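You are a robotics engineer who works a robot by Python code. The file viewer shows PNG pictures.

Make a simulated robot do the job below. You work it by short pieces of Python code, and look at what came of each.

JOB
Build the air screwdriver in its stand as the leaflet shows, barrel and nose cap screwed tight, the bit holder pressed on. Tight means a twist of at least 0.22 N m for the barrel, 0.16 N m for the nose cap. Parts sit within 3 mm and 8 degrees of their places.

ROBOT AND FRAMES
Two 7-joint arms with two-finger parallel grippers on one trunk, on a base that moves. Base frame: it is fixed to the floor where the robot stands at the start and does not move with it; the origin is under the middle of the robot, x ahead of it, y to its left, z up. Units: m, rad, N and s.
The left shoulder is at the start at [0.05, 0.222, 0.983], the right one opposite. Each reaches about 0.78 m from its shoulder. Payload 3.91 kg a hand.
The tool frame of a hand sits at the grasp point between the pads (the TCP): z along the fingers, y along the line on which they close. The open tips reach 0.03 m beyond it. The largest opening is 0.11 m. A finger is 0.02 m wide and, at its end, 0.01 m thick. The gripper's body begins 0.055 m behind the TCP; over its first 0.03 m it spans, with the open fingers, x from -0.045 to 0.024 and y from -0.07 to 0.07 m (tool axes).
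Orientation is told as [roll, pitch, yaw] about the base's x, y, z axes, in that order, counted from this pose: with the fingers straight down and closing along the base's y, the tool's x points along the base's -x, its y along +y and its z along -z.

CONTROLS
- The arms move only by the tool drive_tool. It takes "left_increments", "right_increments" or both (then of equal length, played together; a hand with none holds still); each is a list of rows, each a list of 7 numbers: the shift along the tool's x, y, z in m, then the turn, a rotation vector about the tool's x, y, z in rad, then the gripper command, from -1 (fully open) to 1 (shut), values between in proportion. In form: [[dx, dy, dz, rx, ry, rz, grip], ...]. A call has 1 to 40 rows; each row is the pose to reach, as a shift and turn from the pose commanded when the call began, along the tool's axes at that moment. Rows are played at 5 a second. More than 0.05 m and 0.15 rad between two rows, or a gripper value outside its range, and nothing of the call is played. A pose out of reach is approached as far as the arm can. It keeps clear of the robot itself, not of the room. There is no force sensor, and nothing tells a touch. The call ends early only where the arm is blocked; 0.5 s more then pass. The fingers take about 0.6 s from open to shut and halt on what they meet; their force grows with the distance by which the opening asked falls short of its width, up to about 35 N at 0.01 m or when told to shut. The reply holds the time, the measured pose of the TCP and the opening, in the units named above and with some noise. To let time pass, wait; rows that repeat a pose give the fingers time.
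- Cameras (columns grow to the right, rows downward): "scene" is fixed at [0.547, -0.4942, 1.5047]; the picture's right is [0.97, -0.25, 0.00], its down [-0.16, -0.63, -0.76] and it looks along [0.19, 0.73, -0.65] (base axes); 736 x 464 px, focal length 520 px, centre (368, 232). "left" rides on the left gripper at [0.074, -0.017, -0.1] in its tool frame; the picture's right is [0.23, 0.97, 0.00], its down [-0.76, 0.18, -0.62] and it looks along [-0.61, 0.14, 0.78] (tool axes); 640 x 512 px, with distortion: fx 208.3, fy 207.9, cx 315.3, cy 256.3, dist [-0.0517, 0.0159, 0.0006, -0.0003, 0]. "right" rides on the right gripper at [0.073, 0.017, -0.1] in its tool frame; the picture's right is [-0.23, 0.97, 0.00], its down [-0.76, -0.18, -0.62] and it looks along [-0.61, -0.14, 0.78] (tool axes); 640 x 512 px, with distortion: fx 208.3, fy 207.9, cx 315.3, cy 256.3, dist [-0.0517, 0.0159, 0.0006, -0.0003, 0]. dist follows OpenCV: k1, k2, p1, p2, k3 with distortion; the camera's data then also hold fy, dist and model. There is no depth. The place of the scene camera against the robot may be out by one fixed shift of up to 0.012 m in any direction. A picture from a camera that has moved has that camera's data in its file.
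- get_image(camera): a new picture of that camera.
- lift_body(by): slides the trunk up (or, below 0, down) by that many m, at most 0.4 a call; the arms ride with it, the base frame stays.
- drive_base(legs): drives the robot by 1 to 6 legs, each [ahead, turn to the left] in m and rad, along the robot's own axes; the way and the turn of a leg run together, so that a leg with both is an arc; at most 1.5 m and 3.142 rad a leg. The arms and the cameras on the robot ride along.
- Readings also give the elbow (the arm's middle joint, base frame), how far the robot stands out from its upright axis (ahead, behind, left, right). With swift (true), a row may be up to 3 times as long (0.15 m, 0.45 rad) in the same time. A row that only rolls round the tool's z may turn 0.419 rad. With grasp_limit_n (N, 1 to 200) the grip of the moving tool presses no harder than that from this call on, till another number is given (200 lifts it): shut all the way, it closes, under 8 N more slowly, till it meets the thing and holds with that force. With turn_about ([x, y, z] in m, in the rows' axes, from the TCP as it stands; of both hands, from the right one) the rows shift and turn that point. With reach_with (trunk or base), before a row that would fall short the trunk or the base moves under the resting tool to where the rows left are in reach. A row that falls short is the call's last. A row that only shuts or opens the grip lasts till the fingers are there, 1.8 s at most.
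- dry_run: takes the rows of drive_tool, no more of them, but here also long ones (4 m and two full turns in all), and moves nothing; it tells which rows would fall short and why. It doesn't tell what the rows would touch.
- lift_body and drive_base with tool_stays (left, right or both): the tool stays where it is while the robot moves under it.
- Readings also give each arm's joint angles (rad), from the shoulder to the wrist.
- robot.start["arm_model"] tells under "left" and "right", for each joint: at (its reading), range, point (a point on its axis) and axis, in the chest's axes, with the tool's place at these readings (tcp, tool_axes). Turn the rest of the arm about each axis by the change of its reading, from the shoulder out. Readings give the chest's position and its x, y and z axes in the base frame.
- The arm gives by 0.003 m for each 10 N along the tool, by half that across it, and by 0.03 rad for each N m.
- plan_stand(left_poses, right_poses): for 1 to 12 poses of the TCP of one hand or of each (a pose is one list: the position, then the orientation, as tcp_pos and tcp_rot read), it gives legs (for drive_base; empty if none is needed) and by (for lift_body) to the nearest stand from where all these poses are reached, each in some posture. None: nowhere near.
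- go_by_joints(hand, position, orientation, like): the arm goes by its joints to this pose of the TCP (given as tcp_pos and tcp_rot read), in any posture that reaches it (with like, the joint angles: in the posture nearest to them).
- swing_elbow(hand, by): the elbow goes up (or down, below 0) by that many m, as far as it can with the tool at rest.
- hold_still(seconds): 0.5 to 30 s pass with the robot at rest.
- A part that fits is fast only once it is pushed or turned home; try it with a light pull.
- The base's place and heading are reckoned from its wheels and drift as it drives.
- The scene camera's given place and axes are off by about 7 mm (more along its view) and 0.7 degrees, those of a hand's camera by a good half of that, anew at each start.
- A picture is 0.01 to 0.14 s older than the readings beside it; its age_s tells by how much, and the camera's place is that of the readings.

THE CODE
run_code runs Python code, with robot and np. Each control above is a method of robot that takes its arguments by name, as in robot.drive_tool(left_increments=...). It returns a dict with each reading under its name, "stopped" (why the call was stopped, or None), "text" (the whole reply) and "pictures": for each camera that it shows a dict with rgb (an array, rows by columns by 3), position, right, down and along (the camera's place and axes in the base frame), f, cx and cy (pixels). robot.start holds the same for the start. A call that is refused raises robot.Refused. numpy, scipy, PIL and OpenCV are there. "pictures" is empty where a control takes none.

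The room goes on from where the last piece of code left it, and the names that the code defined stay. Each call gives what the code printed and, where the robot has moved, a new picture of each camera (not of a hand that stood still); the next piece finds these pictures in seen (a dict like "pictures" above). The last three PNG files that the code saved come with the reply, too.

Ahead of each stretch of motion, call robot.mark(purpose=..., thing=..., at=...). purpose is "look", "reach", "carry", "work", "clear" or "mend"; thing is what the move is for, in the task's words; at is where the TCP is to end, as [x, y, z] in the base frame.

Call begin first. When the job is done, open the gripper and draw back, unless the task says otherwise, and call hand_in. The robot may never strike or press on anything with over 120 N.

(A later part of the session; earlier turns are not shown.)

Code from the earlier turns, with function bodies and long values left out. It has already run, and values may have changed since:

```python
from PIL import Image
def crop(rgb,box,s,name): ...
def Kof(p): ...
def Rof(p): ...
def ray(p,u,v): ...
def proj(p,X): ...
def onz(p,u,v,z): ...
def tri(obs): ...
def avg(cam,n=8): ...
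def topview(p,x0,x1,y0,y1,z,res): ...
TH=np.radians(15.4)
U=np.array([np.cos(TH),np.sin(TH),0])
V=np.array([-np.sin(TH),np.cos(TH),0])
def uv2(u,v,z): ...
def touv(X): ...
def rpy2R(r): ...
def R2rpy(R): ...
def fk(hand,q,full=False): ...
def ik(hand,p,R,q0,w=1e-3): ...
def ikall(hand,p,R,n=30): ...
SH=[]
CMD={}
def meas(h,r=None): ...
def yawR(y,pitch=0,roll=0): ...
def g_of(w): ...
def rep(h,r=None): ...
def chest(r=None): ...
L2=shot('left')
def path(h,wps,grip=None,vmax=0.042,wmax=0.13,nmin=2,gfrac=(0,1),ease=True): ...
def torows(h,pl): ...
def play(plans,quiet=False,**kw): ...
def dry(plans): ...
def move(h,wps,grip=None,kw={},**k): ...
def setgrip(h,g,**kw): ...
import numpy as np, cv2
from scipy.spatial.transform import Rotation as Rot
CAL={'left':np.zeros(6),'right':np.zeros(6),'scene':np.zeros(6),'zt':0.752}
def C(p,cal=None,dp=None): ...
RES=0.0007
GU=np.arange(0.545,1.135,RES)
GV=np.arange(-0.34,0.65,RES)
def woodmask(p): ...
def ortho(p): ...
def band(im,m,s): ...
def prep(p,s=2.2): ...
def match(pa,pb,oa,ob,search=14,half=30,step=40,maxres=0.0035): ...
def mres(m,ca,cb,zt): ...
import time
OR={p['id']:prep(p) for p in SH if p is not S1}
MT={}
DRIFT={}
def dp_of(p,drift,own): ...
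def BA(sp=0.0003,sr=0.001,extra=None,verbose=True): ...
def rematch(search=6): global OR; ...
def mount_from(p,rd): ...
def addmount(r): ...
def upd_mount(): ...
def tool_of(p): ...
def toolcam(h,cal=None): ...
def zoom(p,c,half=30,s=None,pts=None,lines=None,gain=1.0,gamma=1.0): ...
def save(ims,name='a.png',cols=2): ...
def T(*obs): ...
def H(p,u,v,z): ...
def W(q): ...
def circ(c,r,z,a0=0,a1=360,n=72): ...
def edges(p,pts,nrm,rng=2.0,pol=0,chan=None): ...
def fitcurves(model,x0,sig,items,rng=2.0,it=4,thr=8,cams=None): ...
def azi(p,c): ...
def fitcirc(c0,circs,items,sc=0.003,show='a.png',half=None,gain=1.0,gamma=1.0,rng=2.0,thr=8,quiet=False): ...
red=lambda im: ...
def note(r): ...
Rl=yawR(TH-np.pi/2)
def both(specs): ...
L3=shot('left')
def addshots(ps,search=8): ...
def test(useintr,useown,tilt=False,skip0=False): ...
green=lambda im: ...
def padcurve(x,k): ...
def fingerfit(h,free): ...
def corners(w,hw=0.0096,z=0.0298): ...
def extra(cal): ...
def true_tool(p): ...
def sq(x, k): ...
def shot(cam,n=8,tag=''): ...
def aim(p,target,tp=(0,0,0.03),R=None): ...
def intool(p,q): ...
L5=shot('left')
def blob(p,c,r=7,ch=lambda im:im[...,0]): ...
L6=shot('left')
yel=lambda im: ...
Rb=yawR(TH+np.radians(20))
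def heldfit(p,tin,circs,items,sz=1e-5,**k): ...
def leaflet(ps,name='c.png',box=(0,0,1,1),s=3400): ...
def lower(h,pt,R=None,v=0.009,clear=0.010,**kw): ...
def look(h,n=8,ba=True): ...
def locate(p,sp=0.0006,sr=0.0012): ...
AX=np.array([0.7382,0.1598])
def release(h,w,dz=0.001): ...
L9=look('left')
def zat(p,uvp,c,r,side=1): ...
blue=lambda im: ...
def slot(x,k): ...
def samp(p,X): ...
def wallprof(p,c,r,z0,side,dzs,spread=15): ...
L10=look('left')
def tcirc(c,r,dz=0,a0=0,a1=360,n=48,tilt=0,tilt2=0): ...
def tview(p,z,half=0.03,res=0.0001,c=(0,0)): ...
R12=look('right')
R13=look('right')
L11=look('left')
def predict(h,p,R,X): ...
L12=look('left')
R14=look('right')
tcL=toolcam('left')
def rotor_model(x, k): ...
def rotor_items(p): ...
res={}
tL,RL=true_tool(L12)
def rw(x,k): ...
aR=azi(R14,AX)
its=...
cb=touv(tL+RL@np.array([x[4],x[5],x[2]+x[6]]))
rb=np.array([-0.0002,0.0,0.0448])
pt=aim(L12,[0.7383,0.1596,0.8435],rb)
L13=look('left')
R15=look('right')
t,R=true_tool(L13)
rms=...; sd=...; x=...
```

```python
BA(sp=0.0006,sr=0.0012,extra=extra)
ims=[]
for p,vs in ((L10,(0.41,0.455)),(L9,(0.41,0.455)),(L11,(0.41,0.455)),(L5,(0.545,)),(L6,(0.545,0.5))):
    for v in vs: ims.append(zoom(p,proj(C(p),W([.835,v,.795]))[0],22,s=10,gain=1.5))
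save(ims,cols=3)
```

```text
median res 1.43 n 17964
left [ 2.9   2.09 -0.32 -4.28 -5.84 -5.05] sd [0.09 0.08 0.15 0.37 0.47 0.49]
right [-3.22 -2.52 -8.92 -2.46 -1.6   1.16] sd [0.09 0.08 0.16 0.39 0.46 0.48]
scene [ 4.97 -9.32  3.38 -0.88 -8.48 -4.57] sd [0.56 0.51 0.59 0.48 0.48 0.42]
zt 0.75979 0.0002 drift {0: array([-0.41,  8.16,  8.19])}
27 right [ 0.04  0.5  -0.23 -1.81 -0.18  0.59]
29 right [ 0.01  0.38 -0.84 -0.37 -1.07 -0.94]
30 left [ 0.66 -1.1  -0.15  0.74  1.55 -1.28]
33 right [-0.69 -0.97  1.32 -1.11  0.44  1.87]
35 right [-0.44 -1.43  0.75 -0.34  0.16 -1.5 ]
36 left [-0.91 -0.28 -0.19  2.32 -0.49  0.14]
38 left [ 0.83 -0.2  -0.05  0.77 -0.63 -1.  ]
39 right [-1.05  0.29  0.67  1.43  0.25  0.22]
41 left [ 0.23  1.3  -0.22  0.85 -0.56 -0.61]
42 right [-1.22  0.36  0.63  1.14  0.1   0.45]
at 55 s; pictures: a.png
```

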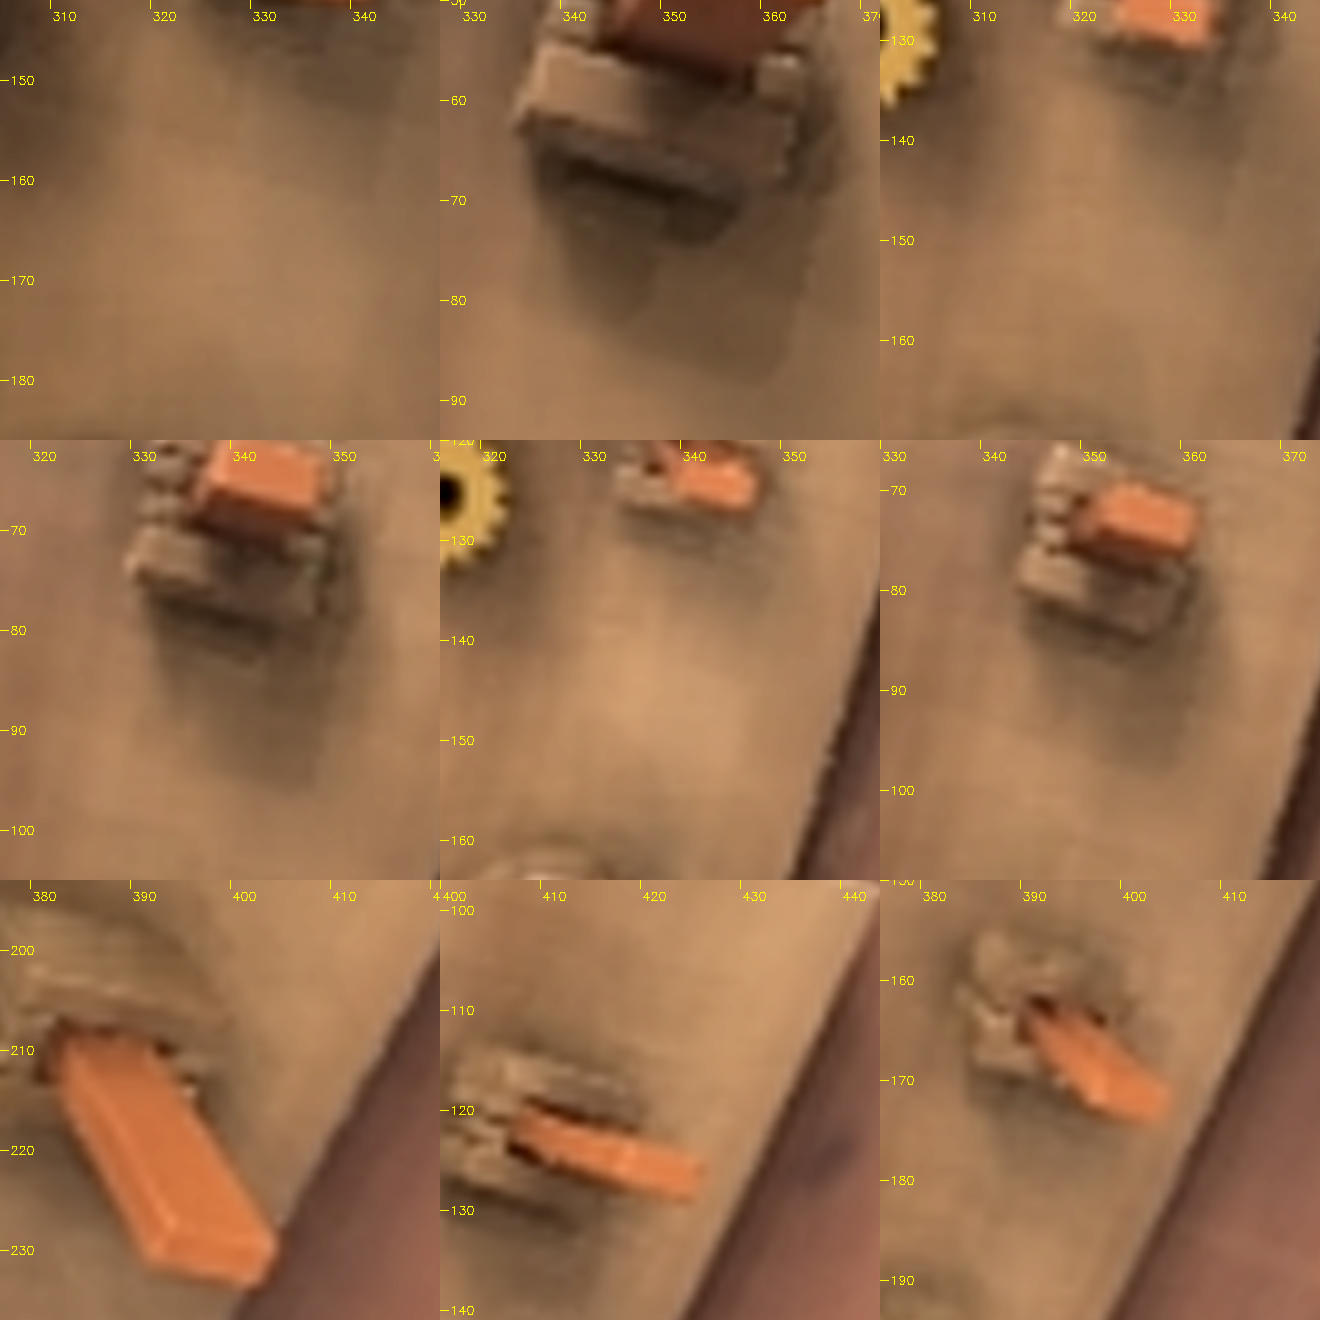

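```python
def BAtest(free,sp=0.0006,sr=0.0012,its=5):
    ids=sorted({i for k in MT for i in k}); hid=[i for i in ids if SH[i]['cam']!='scene']; NI=7
    n0=22+3*NI+2
    x=np.r_[CAL['left'],CAL['right'],CAL['scene'],CAL['zt']-0.752,DRIFT[0],np.zeros(3*NI+2),np.ravel([SH[i]['own'] for i in hid])]
    pri=np.r_[[.003]*3,[.005]*3,[.003]*3,[.005]*3,[.01]*3,[.012]*3,.02,.02,.02,.03,np.tile(np.array(free)*0.02+1e-7,3),1e-7,1e-7,([sp]*3+[sr]*3)*len(hid)]
    keys=list(MT); off=np.r_[0,np.cumsum([2*len(MT[k]) for k in keys])]
    def setup(x):
        cal={'left':x[:6],'right':x[6:12],'scene':x[12:18],'zt':0.752+x[18]}; intr=dict(zip(('left','right','scene'),x[22:22+3*NI].reshape(3,NI))); ms={}
        for k in keys:
            m=MT[k].copy()
            for j,i in zip((0,3),k):
                a=intr[SH[i]['cam']]; X,Y=m[:,j].copy(),m[:,j+1].copy(); r2=X*X+Y*Y; g=1+a[4]*r2+a[5]*r2*r2+a[6]*r2**3
                m[:,j]=X*(g+a[0])+a[2]; m[:,j+1]=Y*(g+a[0]+a[1])+a[3]
            ms[k]=m
        return cal,ms
    def cam(x,cal,i): return C(SH[i],cal,dp_of(SH[i],{0:x[19:22]},x[n0+6*hid.index(i):][:6] if i in hid else np.zeros(6)))
    def f(x):
        cal,ms=setup(x); cs={i:cam(x,cal,i) for i in ids}; return np.concatenate([mres(ms[k],cs[k[0]],cs[k[1]],cal['zt'])[0].ravel() for k in keys])
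    for it in range(its):
        r=f(x); J=np.zeros((len(r),len(x))); cal,ms=setup(x); cs={i:cam(x,cal,i) for i in ids}
        for a in range(len(x)):
            if pri[a]<1e-6: continue
            y=x.copy(); y[a]+=1e-6
            if a<n0: J[:,a]=(f(y)-r)/1e-6
            else:
                i=hid[(a-n0)//6]; c2=dict(cs); c2[i]=cam(y,cal,i)
                for n,k in enumerate(keys):
                    if i in k: J[off[n]:off[n+1],a]=(mres(ms[k],c2[k[0]],c2[k[1]],cal['zt'])[0].ravel()-r[off[n]:off[n+1]])/1e-6
        nr=np.repeat(np.linalg.norm(r.reshape(-1,2),axis=1),2); w=0.1/(1+(nr/1.5)**2)
        Hh=J.T@(J*w[:,None])+np.diag(1/pri**2); x=x-np.linalg.solve(Hh,J.T@(w*r)+x/pri**2)
    r=f(x).reshape(-1,2); nr=np.linalg.norm(r,axis=1)
    print(free,'median',np.median(nr).round(3),'cost',np.log1p((nr/1.5)**2).sum().round(0),'\n intr',(x[22:22+3*NI].reshape(3,NI)*1000).round(1),'\n own rms',(np.sqrt((x[n0:].reshape(-1,6)**2).mean(0))*1000).round(2),(x[:19]*1000).round(1))
    return x,{k:np.median(nr[off[n]//2:off[n+1]//2]) for n,k in enumerate(keys)}
t=time.time(); x0_,e0=BAtest([0]*7,its=2); x1_,e1=BAtest([1,1,1,1,1,.3,.1],its=4); print(time.time()-t)
for i in sorted({i for k in MT for i in k}): print(i,SH[i]['cam'],np.round([np.mean([v for k,v in e.items() if i in k]) for e in (e0,e1)],2),end='; ')
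```

```text
[0, 0, 0, 0, 0, 0, 0] median 1.378 cost 19560.0 
 intr [[0. 0. 0. 0. 0. 0. 0.]
 [0. 0. 0. 0. 0. 0. 0.]
 [0. 0. 0. 0. 0. 0. 0.]] 
 own rms [0.6  0.68 0.6  1.   0.93 1.28] [ 3.5 -1.1  1.9 -4.2 -7.  -3.3 -2.7 -5.9 -7.5 -2.2 -3.1  2.9  2.3 -6.2  2.9 -1.  -6.7 -3.1  3.7]
[1, 1, 1, 1, 1, 0.3, 0.1] median 1.326 cost 19254.0 
 intr [[-2.2  0.3  2.9  0.2  0.4 -0.5  0.1]
 [-1.4 -0.   2.5  0.1 -0.3 -0.2  0.1]
 [-3.1 -4.  -1.2 -3.  -2.   0.1  0. ]] 
 own rms [0.58 0.67 0.57 0.97 0.87 1.33] [ 3.1 -1.5  1.6 -4.9 -8.  -3.1 -2.9 -6.  -7.7 -2.4 -3.3  2.7  1.8 -1.7 -0.   0.1 -5.2 -4.3  3.5]
8.6582190990448
0 left [1.18 1.13]; 1 right [1.13 1.12]; 2 left [1.39 1.27]; 3 right [1.55 1.6 ]; 5 scene [1.25 1.26]; 6 left [1.05 1.01]; 7 right [1.06 1.04]; 9 right [2.23 2.27]; 10 left [6.71 6.43]; 13 right [2.47 2.41]; 14 left [2.38 2.32]; 16 right [4.98 5.04]; 17 left [3.08 2.91]; 19 right [2.93 2.91]; 21 left [2.58 2.55]; 22 right [2.14 2.1 ]; 24 left [5.45 5.49]; 26 left [4.91 4.85]; 27 right [2.02 1.99]; 29 right [2.76 2.7 ]; 30 left [2.79 2.74]; 33 right [3.35 3.31]; 35 right [2.65 2.58]; 36 left [3.09 3.07]; 38 left [3.11 3.08]; 39 right [2.87 2.85]; 41 left [3.44 3.42]; 42 right [2.95 2.9 ];
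at 55 s; pictures: none, as the robot has not moved
```

```python
rows=[]
for k,m in MT.items():
    r,e=mres(m,C(SH[k[0]]),C(SH[k[1]]),CAL['zt']); rows.append((k,len(m),np.median(np.linalg.norm(r,axis=1)),np.median(abs(e),0)*1000,m[:,12].mean()))
for k,n,r,e,c in rows:
    if 38 in k or 10 in k: print(k,n,round(r,2),e.round(2),round(c,2))
a,b_=38,22
oa,ob=prep(SH[a]),prep(SH[b_])
im=np.stack([np.clip(128+oa[0]*2000,0,255),np.clip(128+ob[0]*2000,0,255),np.clip(128+ob[0]*2000,0,255)],-1).astype(np.uint8)
Image.fromarray(im[:600,500:1400]).resize((1800,1200)).save('a.png')
```

```text
(0, 10) 107 0.86 [0.11 0.2 ] 0.95
(1, 10) 89 0.81 [0.13 0.23] 0.91
(2, 10) 79 1.03 [0.12 0.24] 0.95
(6, 10) 42 0.82 [0.1  0.23] 0.95
(7, 10) 13 0.62 [0.11 0.08] 0.92
(10, 13) 52 7.16 [2.32 0.32] 0.89
(10, 14) 85 14.7 [2.32 0.42] 0.97
(10, 16) 40 7.42 [2.05 0.49] 0.9
(10, 17) 105 13.71 [2.17 0.34] 0.97
(10, 19) 6 7.83 [2.51 0.75] 0.88
(10, 26) 22 11.04 [2.13 0.5 ] 0.91
(10, 29) 28 8.19 [2.13 0.74] 0.89
(10, 30) 11 9.08 [2.49 1.4 ] 0.85
(10, 33) 12 6.24 [1.74 0.67] 0.83
(10, 36) 31 10.65 [1.97 0.55] 0.93
(0, 38) 38 0.79 [0.1  0.34] 0.92
(1, 38) 78 0.8 [0.11 0.34] 0.9
(2, 38) 43 0.51 [0.03 0.15] 0.97
(5, 38) 38 0.78 [0.1  0.23] 0.92
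(6, 38) 19 0.67 [0.09 0.25] 0.94
(7, 38) 32 0.71 [0.16 0.25] 0.88
(13, 38) 23 1.35 [0.14 0.34] 0.91
(16, 38) 20 7.75 [0.77 1.86] 0.91
(17, 38) 4 1.47 [0.21 0.62] 0.97
(19, 38) 27 1.53 [0.28 0.19] 0.91
(21, 38) 103 0.9 [0.09 0.18] 0.98
(22, 38) 59 1.09 [0.13 0.32] 0.93
(24, 38) 81 13.91 [2.07 0.17] 0.97
(26, 38) 29 6.48 [1.37 0.57] 0.94
(27, 38) 58 1.28 [0.12 0.35] 0.94
(29, 38) 34 2.25 [0.34 0.48] 0.92
(30, 38) 5 2.09 [0.15 0.42] 0.97
(33, 38) 28 4.71 [0.69 0.85] 0.94
(36, 38) 37 1.78 [0.18 0.51] 0.95
(38, 39) 58 4.28 [1.   0.39] 0.93
(38, 41) 100 8.2 [1.18 0.37] 0.98
(38, 42) 58 4.47 [1.04 0.37] 0.92
at 55 s; pictures: a.png
```

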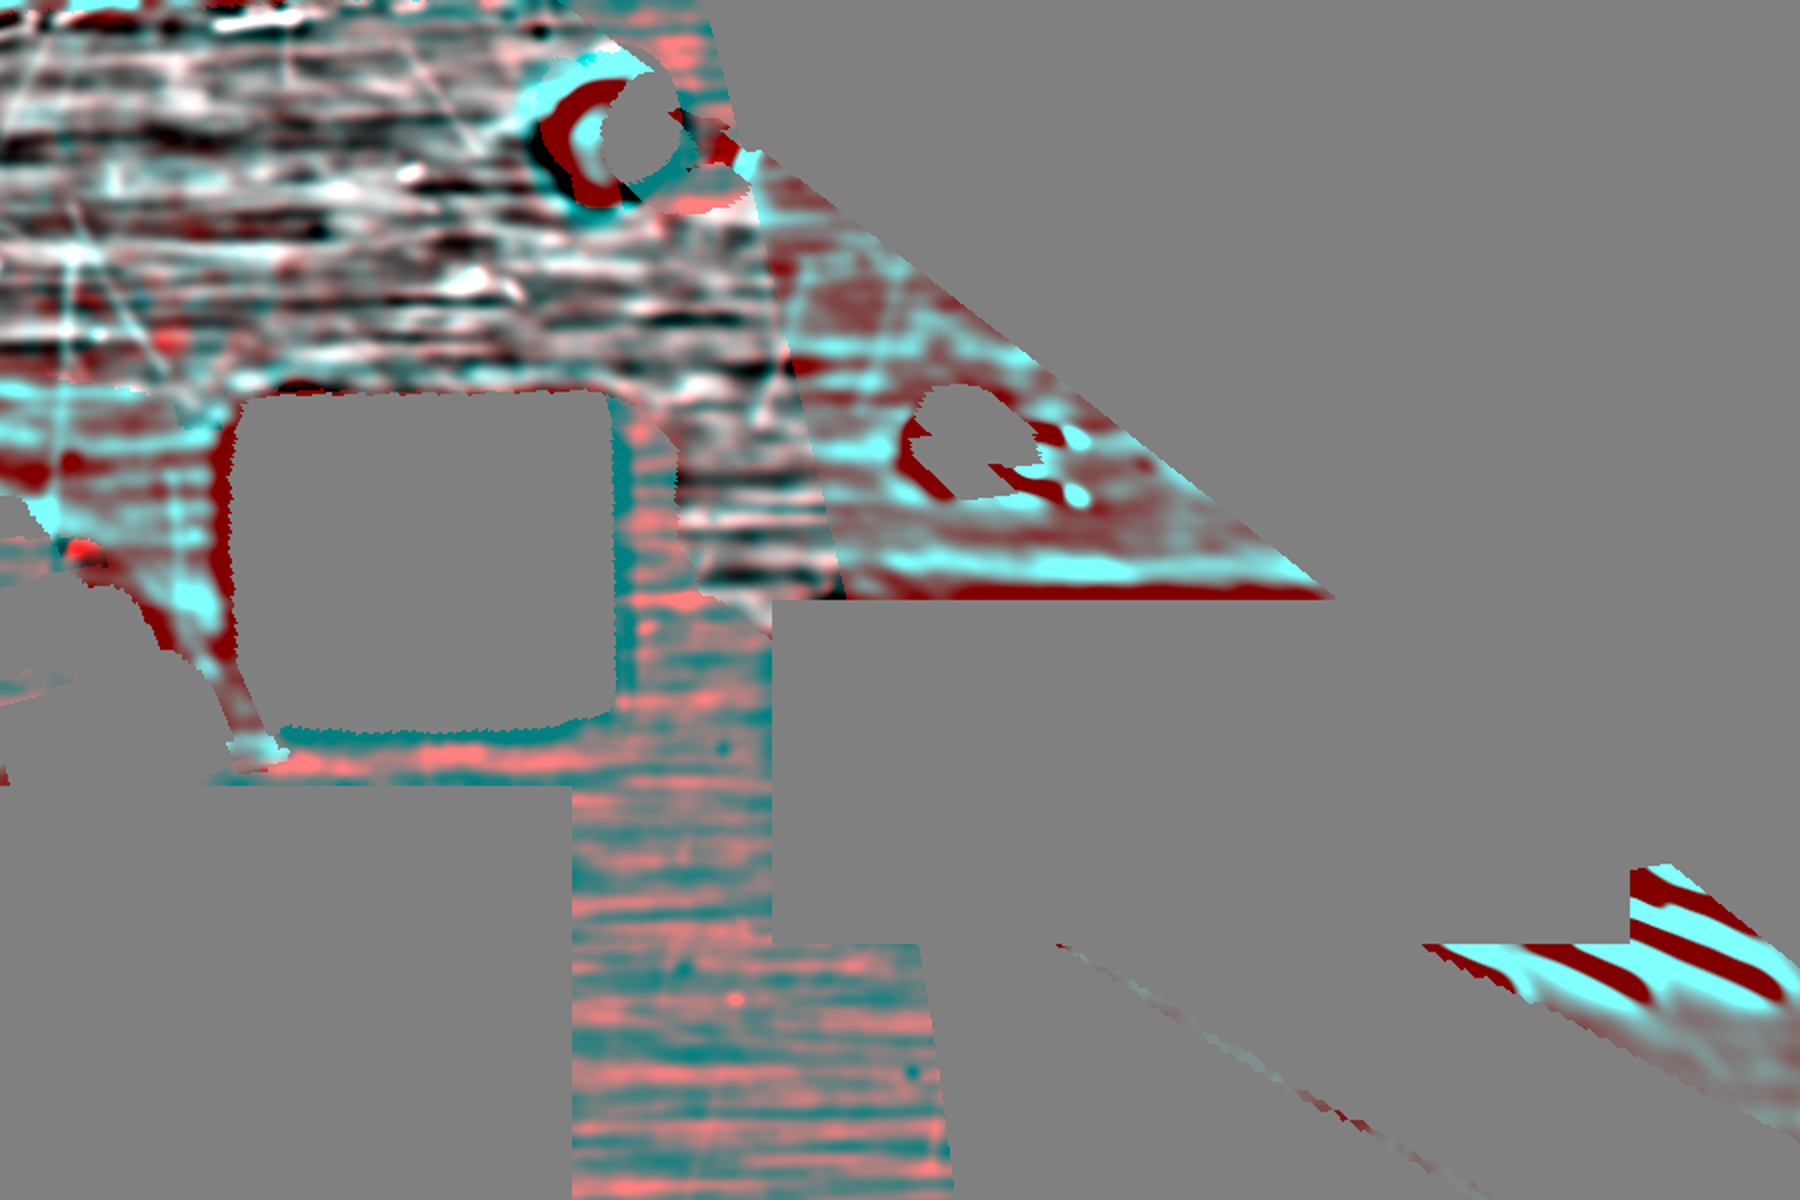

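```python
src=r'''
def prep(p,s=2.2):
    im,m,rs=ortho(p); c=C(p); return band(im,m,s),m,rs.astype(np.float32),(c['position'].copy(),Rof(c),CAL['zt'])
def match(pa,pb,oa,ob,search=14,half=30,step=40,maxres=0.0035):
    ia,ma,ra,(ta,Ra,za)=oa; ib,mb,rb,(tb,Rb_,zb)=ob; out=[]; both=ma&mb
    if both.sum()<3000: return np.zeros((0,13))
    fr=cv2.blur(both.astype(np.float32),(2*half+1,2*half+1))
    for i in range(half+search,len(GU)-half-search,step):
        for j in range(half+search,len(GV)-half-search,step):
            if fr[i,j]<0.97 or max(ra[i,j],rb[i,j])>maxres: continue
            T=ia[i-half:i+half+1,j-half:j+half+1]; W=ib[i-half-search:i+half+search+1,j-half-search:j+half+search+1]
            cc=cv2.matchTemplate(W,T,cv2.TM_CCOEFF_NORMED); a,b=np.unravel_index(cc.argmax(),cc.shape)
            if cc[a,b]<0.7 or min(a,b)<1 or max(a,b)>2*search-1: continue
            n=cc[a-1:a+2,b-1:b+2]; g=np.array([n[2,1]-n[0,1],n[1,2]-n[1,0]])/2
            H=-np.array([[n[2,1]+n[0,1]-2*n[1,1],(n[2,2]+n[0,0]-n[0,2]-n[2,0])/4],[0,n[1,2]+n[1,0]-2*n[1,1]]]);H[1,0]=H[0,1]
            ev,E=np.linalg.eigh(H)
            if ev[0]<=1e-4: continue
            d=np.linalg.solve(H,g)
            if abs(d).max()>1.5: continue
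            d=(d+[a-search,b-search])*RES
            sig=np.sqrt((1.02-cc[a,b])/ev/25)*RES+0.04*max(ra[i,j],rb[i,j])
            Wm=(E/sig).T
            Xa=uv2(GU[i],GV[j],za); Xb=uv2(GU[i]+d[0],GV[j]+d[1],zb)
            ra_=(Xa-ta)@Ra; rb_=(Xb-tb)@Rb_
            out.append(np.r_[ra_/ra_[2],rb_/rb_[2],Wm.ravel(),d,cc[a,b]])
    return np.array(out).reshape(-1,13)
'''
exec(src)
t=time.time(); rematch(7); BA(sp=0.0007,sr=0.0012,extra=extra,verbose=False); rematch(4); BA(sp=0.0007,sr=0.0012,extra=extra); print(time.time()-t)
x1_,e1=BAtest([1,1,1,1,1,.3,.1],its=3); x0_,e0=BAtest([0]*7,its=2)
for i in sorted(OR):
    p=SH[i]
    if p['cam']!='scene' and 'reading' in p:
        t,R=true_tool(p); print(i,p['cam'],'true',touv(t),'true-cmd',(touv(t-p['cmd'][0])*1000).round(1),'true-read',(touv(t-p['reading'][0])*1000).round(1),'true-camrep',(touv(t-tool_of(p)[0])*1000).round(1),'rot',(Rot.from_matrix(R@p['cmd'][1].T).as_rotvec()*1000).round(1))
```

```text
median res 0.66 n 15962
left [ 2.83  2.01 -0.34 -4.89 -5.5  -5.12] sd [0.09 0.08 0.16 0.36 0.49 0.51]
right [-3.25 -2.65 -8.72 -3.22 -1.32  0.88] sd [0.09 0.08 0.17 0.38 0.48 0.51]
scene [ 5.3  -8.4   1.26 -0.46 -7.7  -3.66] sd [0.59 0.47 0.64 0.42 0.49 0.43]
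zt 0.75948 0.00022 drift {0: array([-0.47,  7.28,  6.89])}
27 right [ 0.21  0.62 -0.28 -1.59  0.78  0.66]
29 right [-0.13  0.3  -0.74 -0.45 -0.5  -0.61]
30 left [ 0.45 -0.65 -0.24  0.66  1.71  0.02]
33 right [-0.77 -0.96  1.03 -0.95  0.2   1.7 ]
35 right [-0.56 -1.35  0.56 -0.27 -0.39 -1.45]
36 left [-0.81 -0.13 -0.15  2.59 -0.08  0.16]
38 left [ 0.78 -0.31 -0.15  1.63 -0.29 -0.41]
39 right [-1.14  0.35  0.44  1.16  0.05  0.29]
41 left [ 0.18  1.39 -0.45  1.24 -0.52 -0.14]
42 right [-1.28  0.42  0.47  0.86  0.29  0.37]
131.15092086791992
[1, 1, 1, 1, 1, 0.3, 0.1] median 0.634 cost 4651.0 
 intr [[-1.3 -1.3  2.   2.3 -0.  -0.  -0. ]
 [-0.2 -1.6  2.3  2.7  0.  -0.2  0.1]
 [ 0.4 -3.7 -1.5 -1.9  0.9  0.1  0. ]] 
 own rms [0.55 0.54 0.5  0.94 0.66 0.9 ] [ 3.1 -1.6  1.3 -5.1 -6.9 -4.  -3.2 -5.8 -7.4 -2.4 -2.4  1.6  2.9 -1.4  0.7  1.8 -4.5 -3.9  4. ]
[0, 0, 0, 0, 0, 0, 0] median 0.664 cost 4872.0 
 intr [[0. 0. 0. 0. 0. 0. 0.]
 [0. 0. 0. 0. 0. 0. 0.]
 [0. 0. 0. 0. 0. 0. 0.]] 
 own rms [0.55 0.59 0.53 0.97 0.79 0.88] [ 3.3 -1.1  1.9 -4.8 -6.1 -4.3 -2.8 -5.5 -7.1 -3.  -2.1  1.6  3.8 -5.7  1.5 -0.5 -6.8 -2.9  3.7]
13 right true [0.7372 0.1598 0.8863] true-cmd [-0.2 -0.9  1.3] true-read [-1.1 -1.3 -0.4] true-camrep [-0.8 -0.9  0.9] rot [ 3.6 -0.6  1.2]
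14 left true [0.7895 0.5167 0.8035] true-cmd [-0.1 -1.8  0.4] true-read [ 0.5 -2.4  0.8] true-camrep [-0.5  0.   0.4] rot [-2.9 -1.3 -2.1]
16 right true [0.7374 0.1601 0.8362] true-cmd [ 0.3 -0.9  5.6] true-read [ 0.3 -1.1  0.7] true-camrep [-1.4 -1.6 -0.3] rot [ 1.4 -4.9 -1.7]
17 left true [0.7598 0.4681 0.8999] true-cmd [-0.2 -1.9 -0.1] true-read [ 0.6 -1.3  0.6] true-camrep [ 0.4  0.5 -0.4] rot [-1.1 -2.6 -0.5]
19 right true [0.6144 0.0923 0.7904] true-cmd [ 0.6 -0.4 -0.1] true-read [-0.7 -0.6  0.7] true-camrep [ 0.6 -0.5  0.4] rot [0.1 0.  3.5]
21 left true [0.7379 0.1607 0.8958] true-cmd [ 0.2 -0.7 -0.2] true-read [-0.5 -1.2 -0.7] true-camrep [ 0.4  1.4 -0.2] rot [-1.8  0.2 -1.1]
22 right true [ 0.6654 -0.0713  0.8953] true-cmd [ 0.4 -1.3  0.3] true-read [-0.2 -0.2  1. ] true-camrep [ 0.2  0.3 -0.6] rot [-0.2  0.8  3.1]
24 left true [0.7386 0.1597 0.866 ] true-cmd [ 0.8 -1.   1.6] true-read [ 1.  -0.5 -0.4] true-camrep [1.9 0.3 0.2] rot [-3.  -1.3 -1.5]
26 left true [0.8356 0.3717 0.8871] true-cmd [ 0.4 -0.8 -0.9] true-read [-0.7 -1.3  0.2] true-camrep [ 0.9  0.3 -0.8] rot [ 2.8  3.8 -1.8]
27 right true [ 0.6654 -0.071   0.8958] true-cmd [ 0.4 -1.   0.8] true-read [-0.1 -0.1  1.3] true-camrep [ 0.2  0.5 -0.4] rot [0.  0.2 3.3]
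29 right true [0.7382 0.1601 0.8945] true-cmd [ 0.3 -0.5  0.4] true-read [ 0.3 -0.1 -0.8] true-camrep [ 0.   0.2 -0.7] rot [ 0.9 -0.6  3.5]
30 left true [0.8352 0.3699 0.8282] true-cmd [ 0.1 -1.9  0.7] true-read [-1.1 -0.8  0.4] true-camrep [ 0.1 -0.6 -0.3] rot [ 5.1  2.7 -2.1]
33 right true [0.7387 0.1599 0.867 ] true-cmd [-0.3 -1.2  2.1] true-read [-0.5 -1.9 -0.1] true-camrep [-1.1 -0.7  1. ] rot [ 1.3 -1.   3.1]
35 right true [0.7735 0.0432 0.8058] true-cmd [ 0.1 -1.1  0.3] true-read [ 0.7 -0.5 -1.4] true-camrep [-0.8 -1.3  0.6] rot [ 0.4 -2.   3.2]
36 left true [0.8208 0.3703 0.9255] true-cmd [ 0.8 -1.7  0.5] true-read [-0.2 -1.2 -0.3] true-camrep [-0.7  0.3 -0.3] rot [ 0.3  3.1 -1.9]
38 left true [0.7377 0.1598 0.9257] true-cmd [ 0.4 -1.2 -0.3] true-read [-0.7 -0.4 -0.7] true-camrep [ 0.7 -0.4 -0.3] rot [ 0.7  2.9 -1.5]
39 right true [ 0.7008 -0.0546  0.9254] true-cmd [0.8 0.4 0.4] true-read [ 0.2 -0.7 -0.5] true-camrep [-1.   0.8  0.5] rot [ 0.2 -1.1  2.9]
41 left true [0.7385 0.1597 0.8902] true-cmd [ 0.7 -1.5  1.7] true-read [-0.  -0.5 -0.1] true-camrep [ 0.6  1.4 -0.5] rot [ 0.3  3.1 -1.8]
42 right true [ 0.7006 -0.0545  0.9257] true-cmd [0.6 0.5 0.7] true-read [ 0.1 -0.7 -0.4] true-camrep [-1.1  0.9  0.5] rot [-0.  -1.6  2.5]
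at 55 s; pictures: none, as the robot has not moved
```

```python
ims=[]
for p,vs in ((L10,(0.419,0.464)),(L9,(0.419,0.464)),(L11,(0.419,0.464)),(L5,(0.545,)),(L3,(0.545,)),(L2,(0.42,)),(L2,(0.545,)),(L6,(0.42,)),(R12,(0.44,))):
    for v in vs: ims.append(zoom(p,proj(C(p),W([.835,v,.798]))[0],20,s=10,gain=1.5))
save(ims,cols=4)
```

```text
at 55 s; pictures: a.png
```

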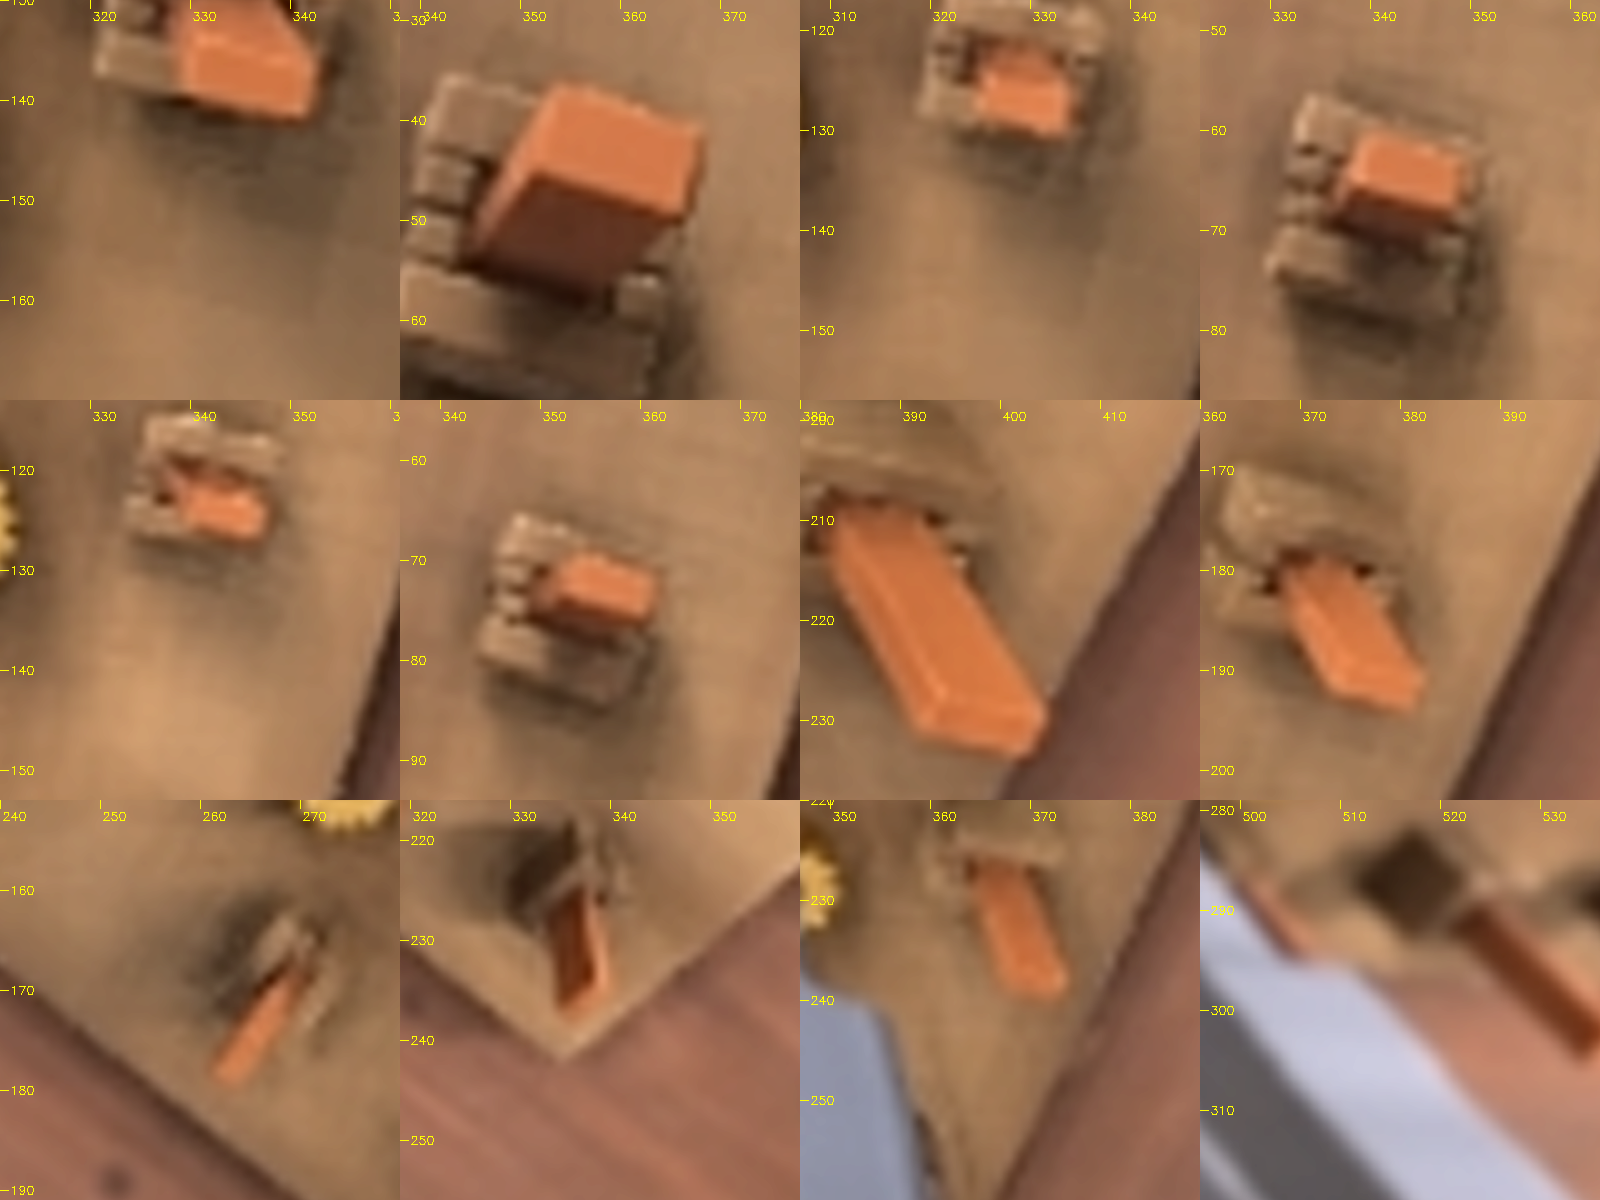

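```python
src=r'''
org=lambda im: 200*(im[...,0]-im[...,1])/(im[...,0]+im[...,1]+10)
def box_pts(x,top,bot):
    """x: top centre(3), yaw, width, thickness, lean a, lean b (shift per depth); frame with z up"""
    n=np.array([np.cos(x[3]),np.sin(x[3]),0]); t=np.array([-n[1],n[0],0]); dn=np.array([x[6],x[7],-1.])
    return np.array([x[:3]+a*x[4]/2*n+b*x[5]/2*t+d*dn for d in (top,bot) for a,b in ((1,1),(-1,1),(-1,-1),(1,-1))])
def box_items(p,cam,x,toW,top,bot,usetop=True,usebot=False):
    from scipy.spatial import ConvexHull
    uv=proj(cam,toW(box_pts(x,top,bot))); h=list(ConvexHull(uv).vertices); out=[]
    for a,b in zip(h,h[1:]+h[:1]):
        if a>=4 and b>=4 and not usebot: continue
        if a<4 and b<4 and not usetop: continue
        if np.linalg.norm(uv[a]-uv[b])<2.5: continue
        out.append((p,(a,b,top,bot),0,org))
    return out
def box_curve(toW):
    def m(x,k):
        P_=box_pts(x,k[2],k[3]); s=np.linspace(.2,.8,8)[:,None]; return toW(P_[k[0]]+s*(P_[k[1]]-P_[k[0]]))
    return m
'''
exec(src)
VN=[]
for v0,ps in ((0.4205,(L10,L9,L11,L6,L2)),(0.4615,(L10,L9,L11,L6,L2)),(0.502,(L6,L2,L11)),(0.543,(L5,L3,L6,L2))):
    x=np.array([.8355,v0,.8035,0,.007,.003,0,0])
    for rep_ in range(2):
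        its=[i for p in ps for i in box_items(p,C(p),x,W,0,0.018)]
        x,sd,rms=fitcurves(box_curve(W),x,[.003,.003,.003,.1,.001,.001,.05,.05],its,rng=3 if rep_==0 else 1.5,thr=4)
    print((x*1000).round(2),(sd*1000).round(2),np.median([r[0] for r in rms if r[0] is not None])); VN.append((x,ps,its))
save([zoom(p,proj(C(p),W(x[:3]))[0],15,s=10,gain=1.5,lines=[proj(C(p),box_curve(W)(x,i[1])) for i in its if i[0] is p]) for x,ps,its in VN for p in ps],cols=5)
```

```text
[ 832.99  424.22  802.91 -109.84    1.31    0.23 -120.19    9.38] [  0.42   0.16   1.04 106.87   0.71   0.27  39.11  18.69] 0.27
[834.57 463.02 806.19  -4.35   7.4    0.13 155.1   94.97] [ 0.13  0.07  0.47 24.05  0.22  0.12 25.32 21.24] 0.355
[834.59 502.53 806.23 417.86   5.63   3.38   1.27 -30.35] [ 0.2   0.12  0.53 61.57  0.28  0.28 22.14 17.8 ] 0.29000000000000004
[832.79 542.4  796.89 -81.58   9.4   -0.83  43.56 -43.03] [ 0.28  0.13  0.7  18.59  0.45  0.24 27.68 15.12] 0.23
at 55 s; pictures: a.png
```

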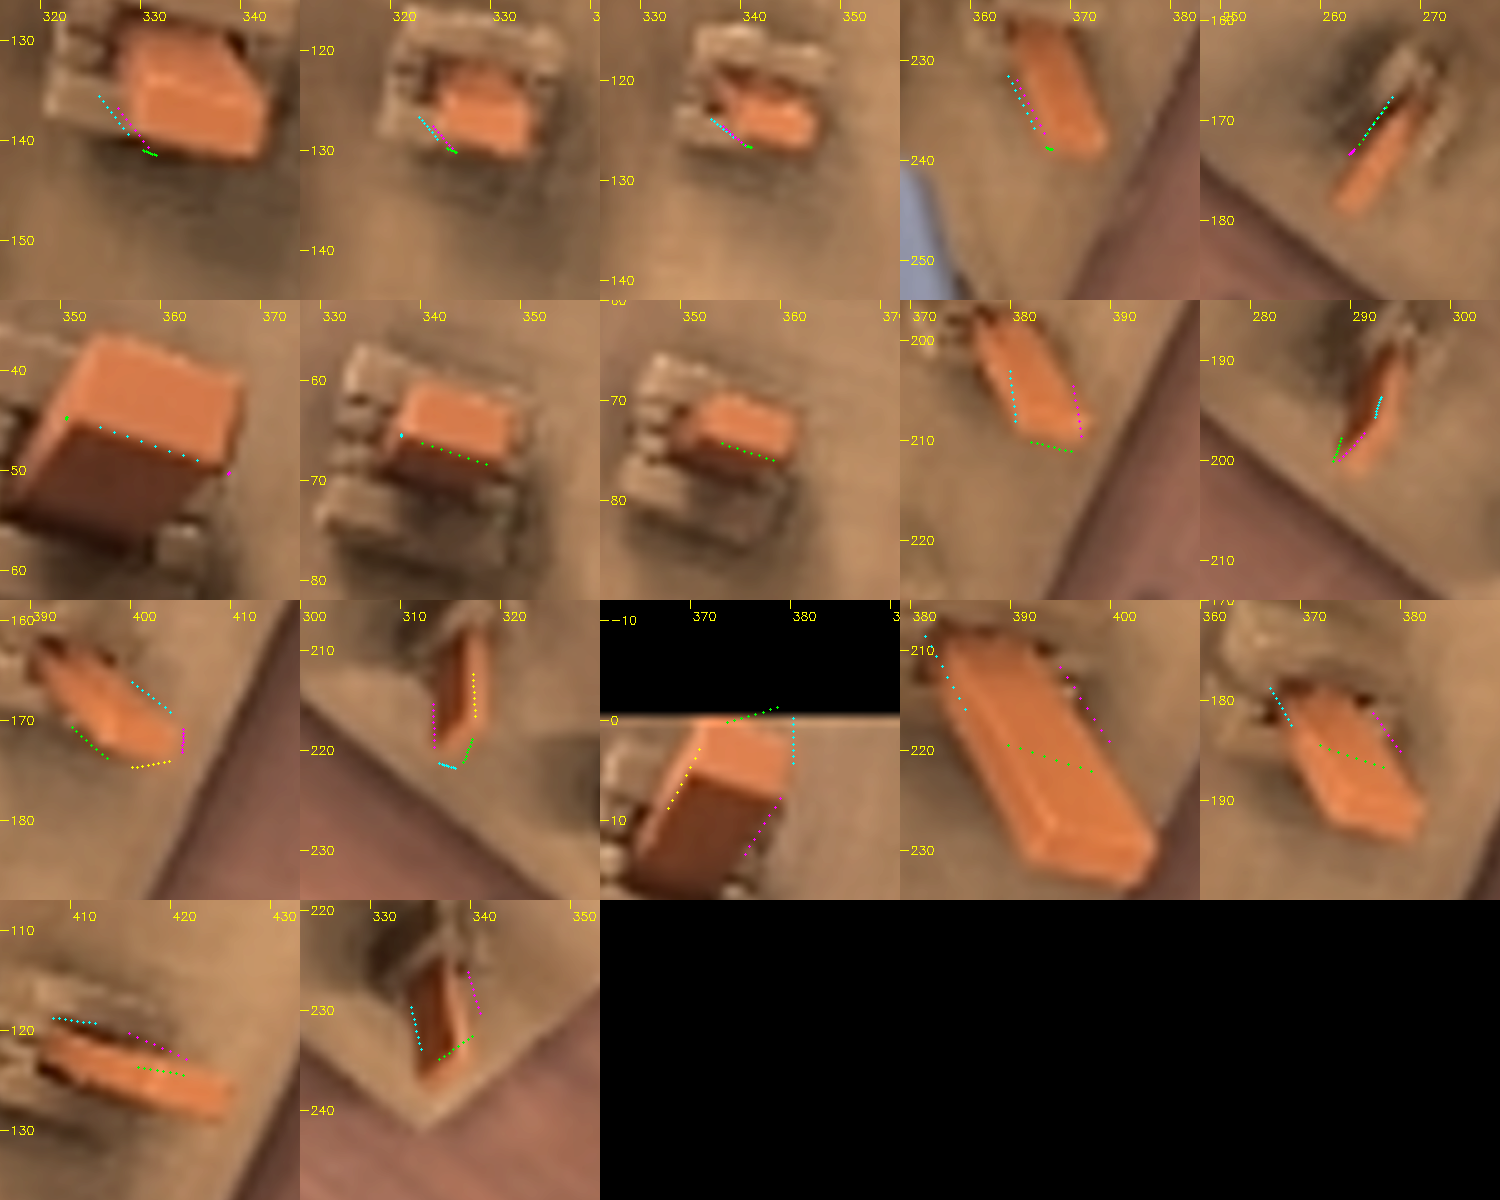

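```python
VO=[[(L10,335.5,138),(L9,328.5,127.7),(L11,343.2,124.2),(L6,369.6,238.3),(L2,263,177.5)],[(L10,359.5,43),(L9,343.5,64),(L11,356.5,72.8),(L6,385,208.8),(L2,291,199)],[(L6,400.3,172.2),(L2,316.5,218),(L11,375.5,3.3)],[(L5,398,230.5),(L3,377.6,191.8),(L6,422,126.8),(L2,337.5,235.5)]]
VN=[]
for ob in VO:
    c,e=T(*ob); print(c,e); ps=[o[0] for o in ob if o[2]>10]
    x=np.r_[c,0,.007,.0034,0,0]
    its=[i for p in ps for i in box_items(p,C(p),x,W,0,0.018)]
    x,sd,rms=fitcurves(box_curve(W),x,[.001,.001,.001,.05,.0005,.0005,.02,.02],its,rng=1.5,thr=3)
    print((x*1000).round(2),(sd*1000).round(2),np.median([r[0] for r in rms if r[0] is not None])); VN.append((x,ps,its))
save([zoom(p,proj(C(p),W(x[:3]))[0],15,s=10,gain=1.5,lines=[proj(C(p),box_curve(W)(x,i[1])) for i in its if i[0] is p]) for x,ps,its in VN for p in ps],cols=5)
```

```text
[0.8345 0.4267 0.8056] [0.0002, 0.0004, 0.0002, 0.001, 0.0013]
[835.34 426.63 805.02 -25.77   7.68   4.17 -10.69   5.7 ] [ 0.13  0.1   0.44 25.84  0.21  0.17 17.04 13.43] 0.2
[0.8344 0.4645 0.8055] [0.0001, 0.0003, 0.0005, 0.0006, 0.0004]
[834.59 464.32 805.4  163.04   7.63   3.32 -11.16  29.96] [ 0.12  0.08  0.38 23.68  0.18  0.19 15.86 15.04] 0.315
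[0.8336 0.5025 0.8045] [0.0004, 0.0007, 0.0008]
[833.31 502.69 806.12  15.89   7.01   4.05  -1.31  22.13] [ 0.23  0.13  0.52 37.4   0.34  0.26 18.02 16.54] 0.15
[0.8337 0.5401 0.8043] [0.0002, 0.0002, 0.0004, 0.0008]
[833.88 540.41 805.02  23.26   7.32   3.97 -52.9   17.68] [ 0.17  0.09  0.25 28.13  0.22  0.14 23.54 15.14] 0.28
at 55 s; pictures: a.png
```

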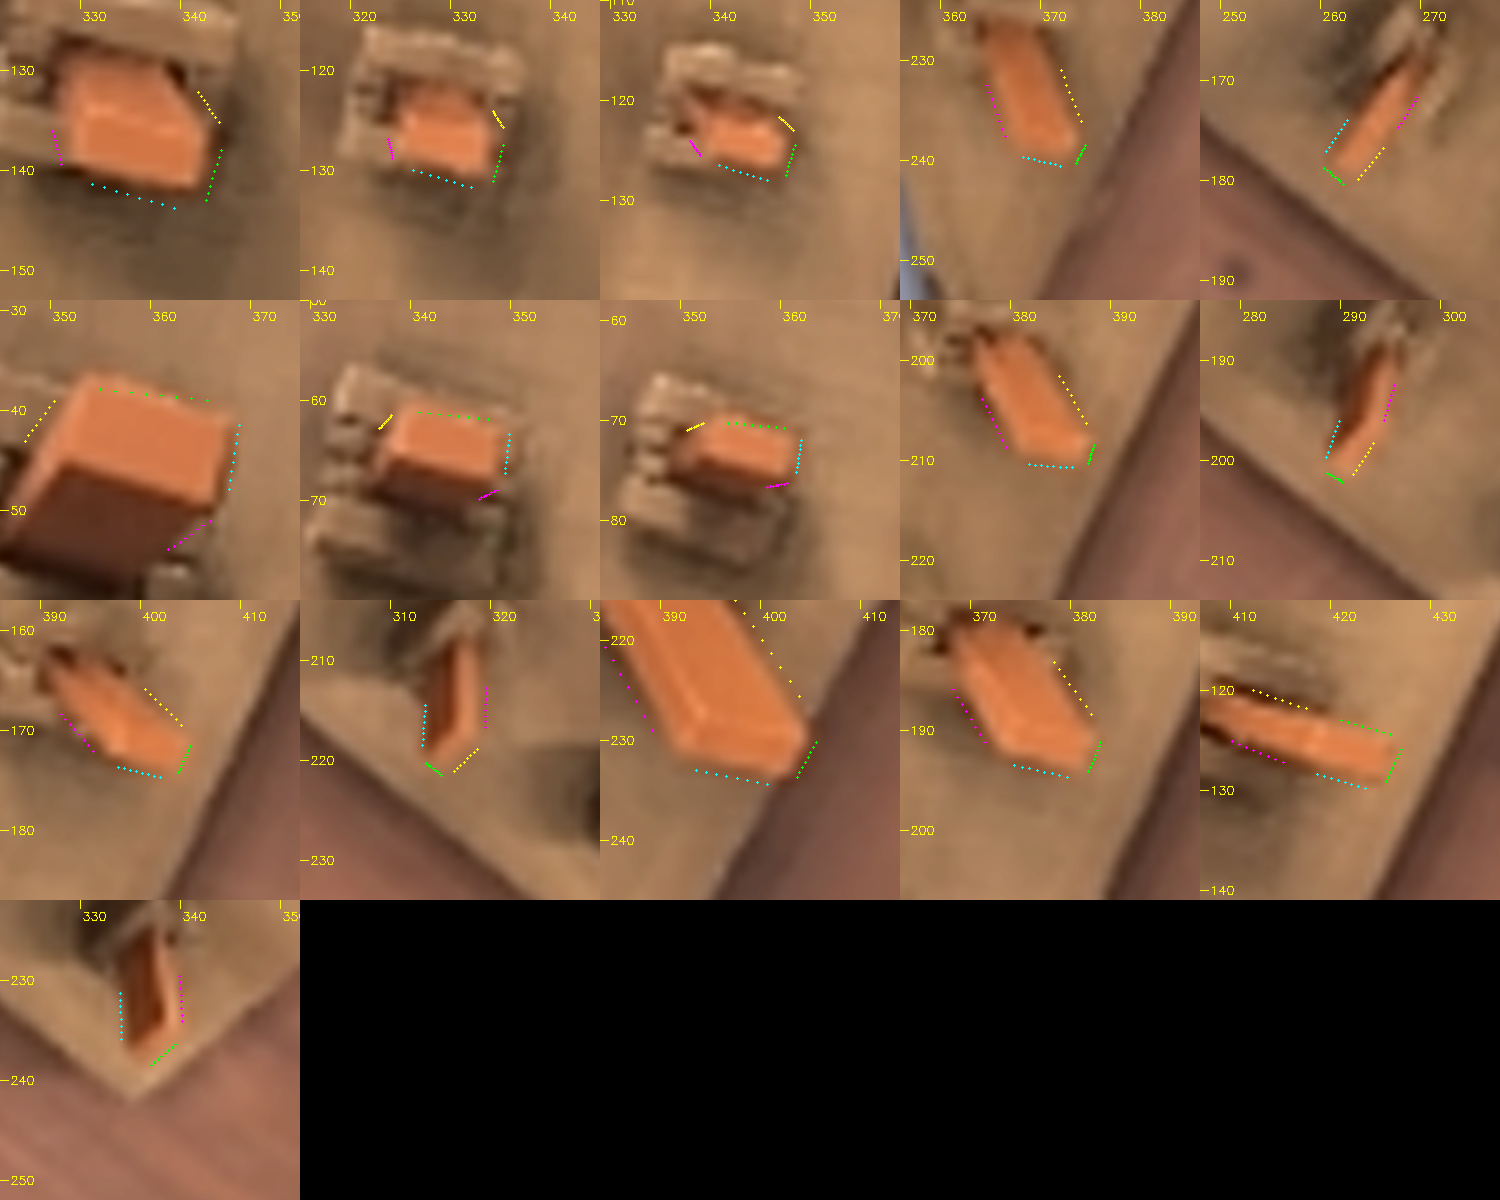

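```python
VC=np.array([[0.8347,0.4267],[0.8344,0.4645],[0.8340,0.5025],[0.8337,0.5403]]); VZ=0.805
OFF={'left':W([0.0004,-0.0013,0]),'right':W([0.0003,-0.0008,0.0004])}   # true minus commanded
def pose_for(h,target,tp,R): return W(target)-R@np.array(tp)-OFF[h]
R0y=yawR(TH+0.012)
p0=CMD['left'][0]
robot.mark(purpose='clear',thing='rotor',at=(p0+[0,0,0.06]).tolist())
play({'left':[(p0+[0,0,0.001],Rl,g_of(0.038)),(p0+[0,0,0.002],Rl,g_of(0.038))]},quiet=True)
pv=pose_for('left',[*VC[0],VZ+0.012],(-0.0057,0,0.03),R0y)
robot.mark(purpose='reach',thing='first vane',at=pv.tolist())
move('left',[(p0+[0,0,0.055],Rl),(uv2(0.765,0.26,0.955),yawR(TH-1.1)),(uv2(0.815,0.40,0.90),yawR(TH-0.25)),(pv,R0y)],grip=g_of(0.016),gfrac=(0.25,0.6))
L14=look('left'); R16=look('right')
pr=pose_for('right',[*AX,0.897],(-0.0009,0,0.0465),Rb)
robot.mark(purpose='carry',thing='cylinder over the rotor',at=pr.tolist())
move('right',[(uv2(0.722,0.07,0.972),Rb),(pr+[0,0,0.03]-V*0.004,Rb),(pr,Rb)],vmax=0.03)
R17=look('right'); S12=shot('scene')
save([zoom(L14,(315,215),35,gain=1.3),zoom(R17,(320,210),60,gain=1.3),zoom(R16,proj(C(R16),W([*AX,.875]))[0],40,gain=1.3),zoom(S12,(325,200),30)])
```

```text
left t 59.6 tcp [0.6846 0.6326 0.848 ] uv [0.828  0.4281 0.848 ] rpy [0.006, 0.001, 0.279] w 0.0155 q [ 1.49  0.79 -1.64  1.4   1.53 -1.44  0.61] stopped None ('meas-cmd mm', array([-0.6, -0. ,  1. ]))
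left true [0.8275 0.4261 0.8475] [ 0.0065 -0.0014  0.2802] true-cmd [-1.1 -1.9  0.5]
right true [ 0.7007 -0.0546  0.9256] [-0.0008 -0.0012  0.6203] true-cmd [0.7 0.4 0.6]
right t 62.3 tcp [0.6668 0.3493 0.944 ] uv [0.7356 0.1597 0.944 ] rpy [0.001, 0.0, 0.621] w 0.0409 q [ 1.87  0.2  -1.81  1.59 -1.27  1.4  -2.16] stopped None ('meas-cmd mm', array([-1.2, -1. ,  0.9]))
right true [0.7357 0.16   0.9434] [-0.0012 -0.001   0.6206] true-cmd [-1.3 -0.3  0.3]
at 62 s; pictures: scene, right, left, a.png
```

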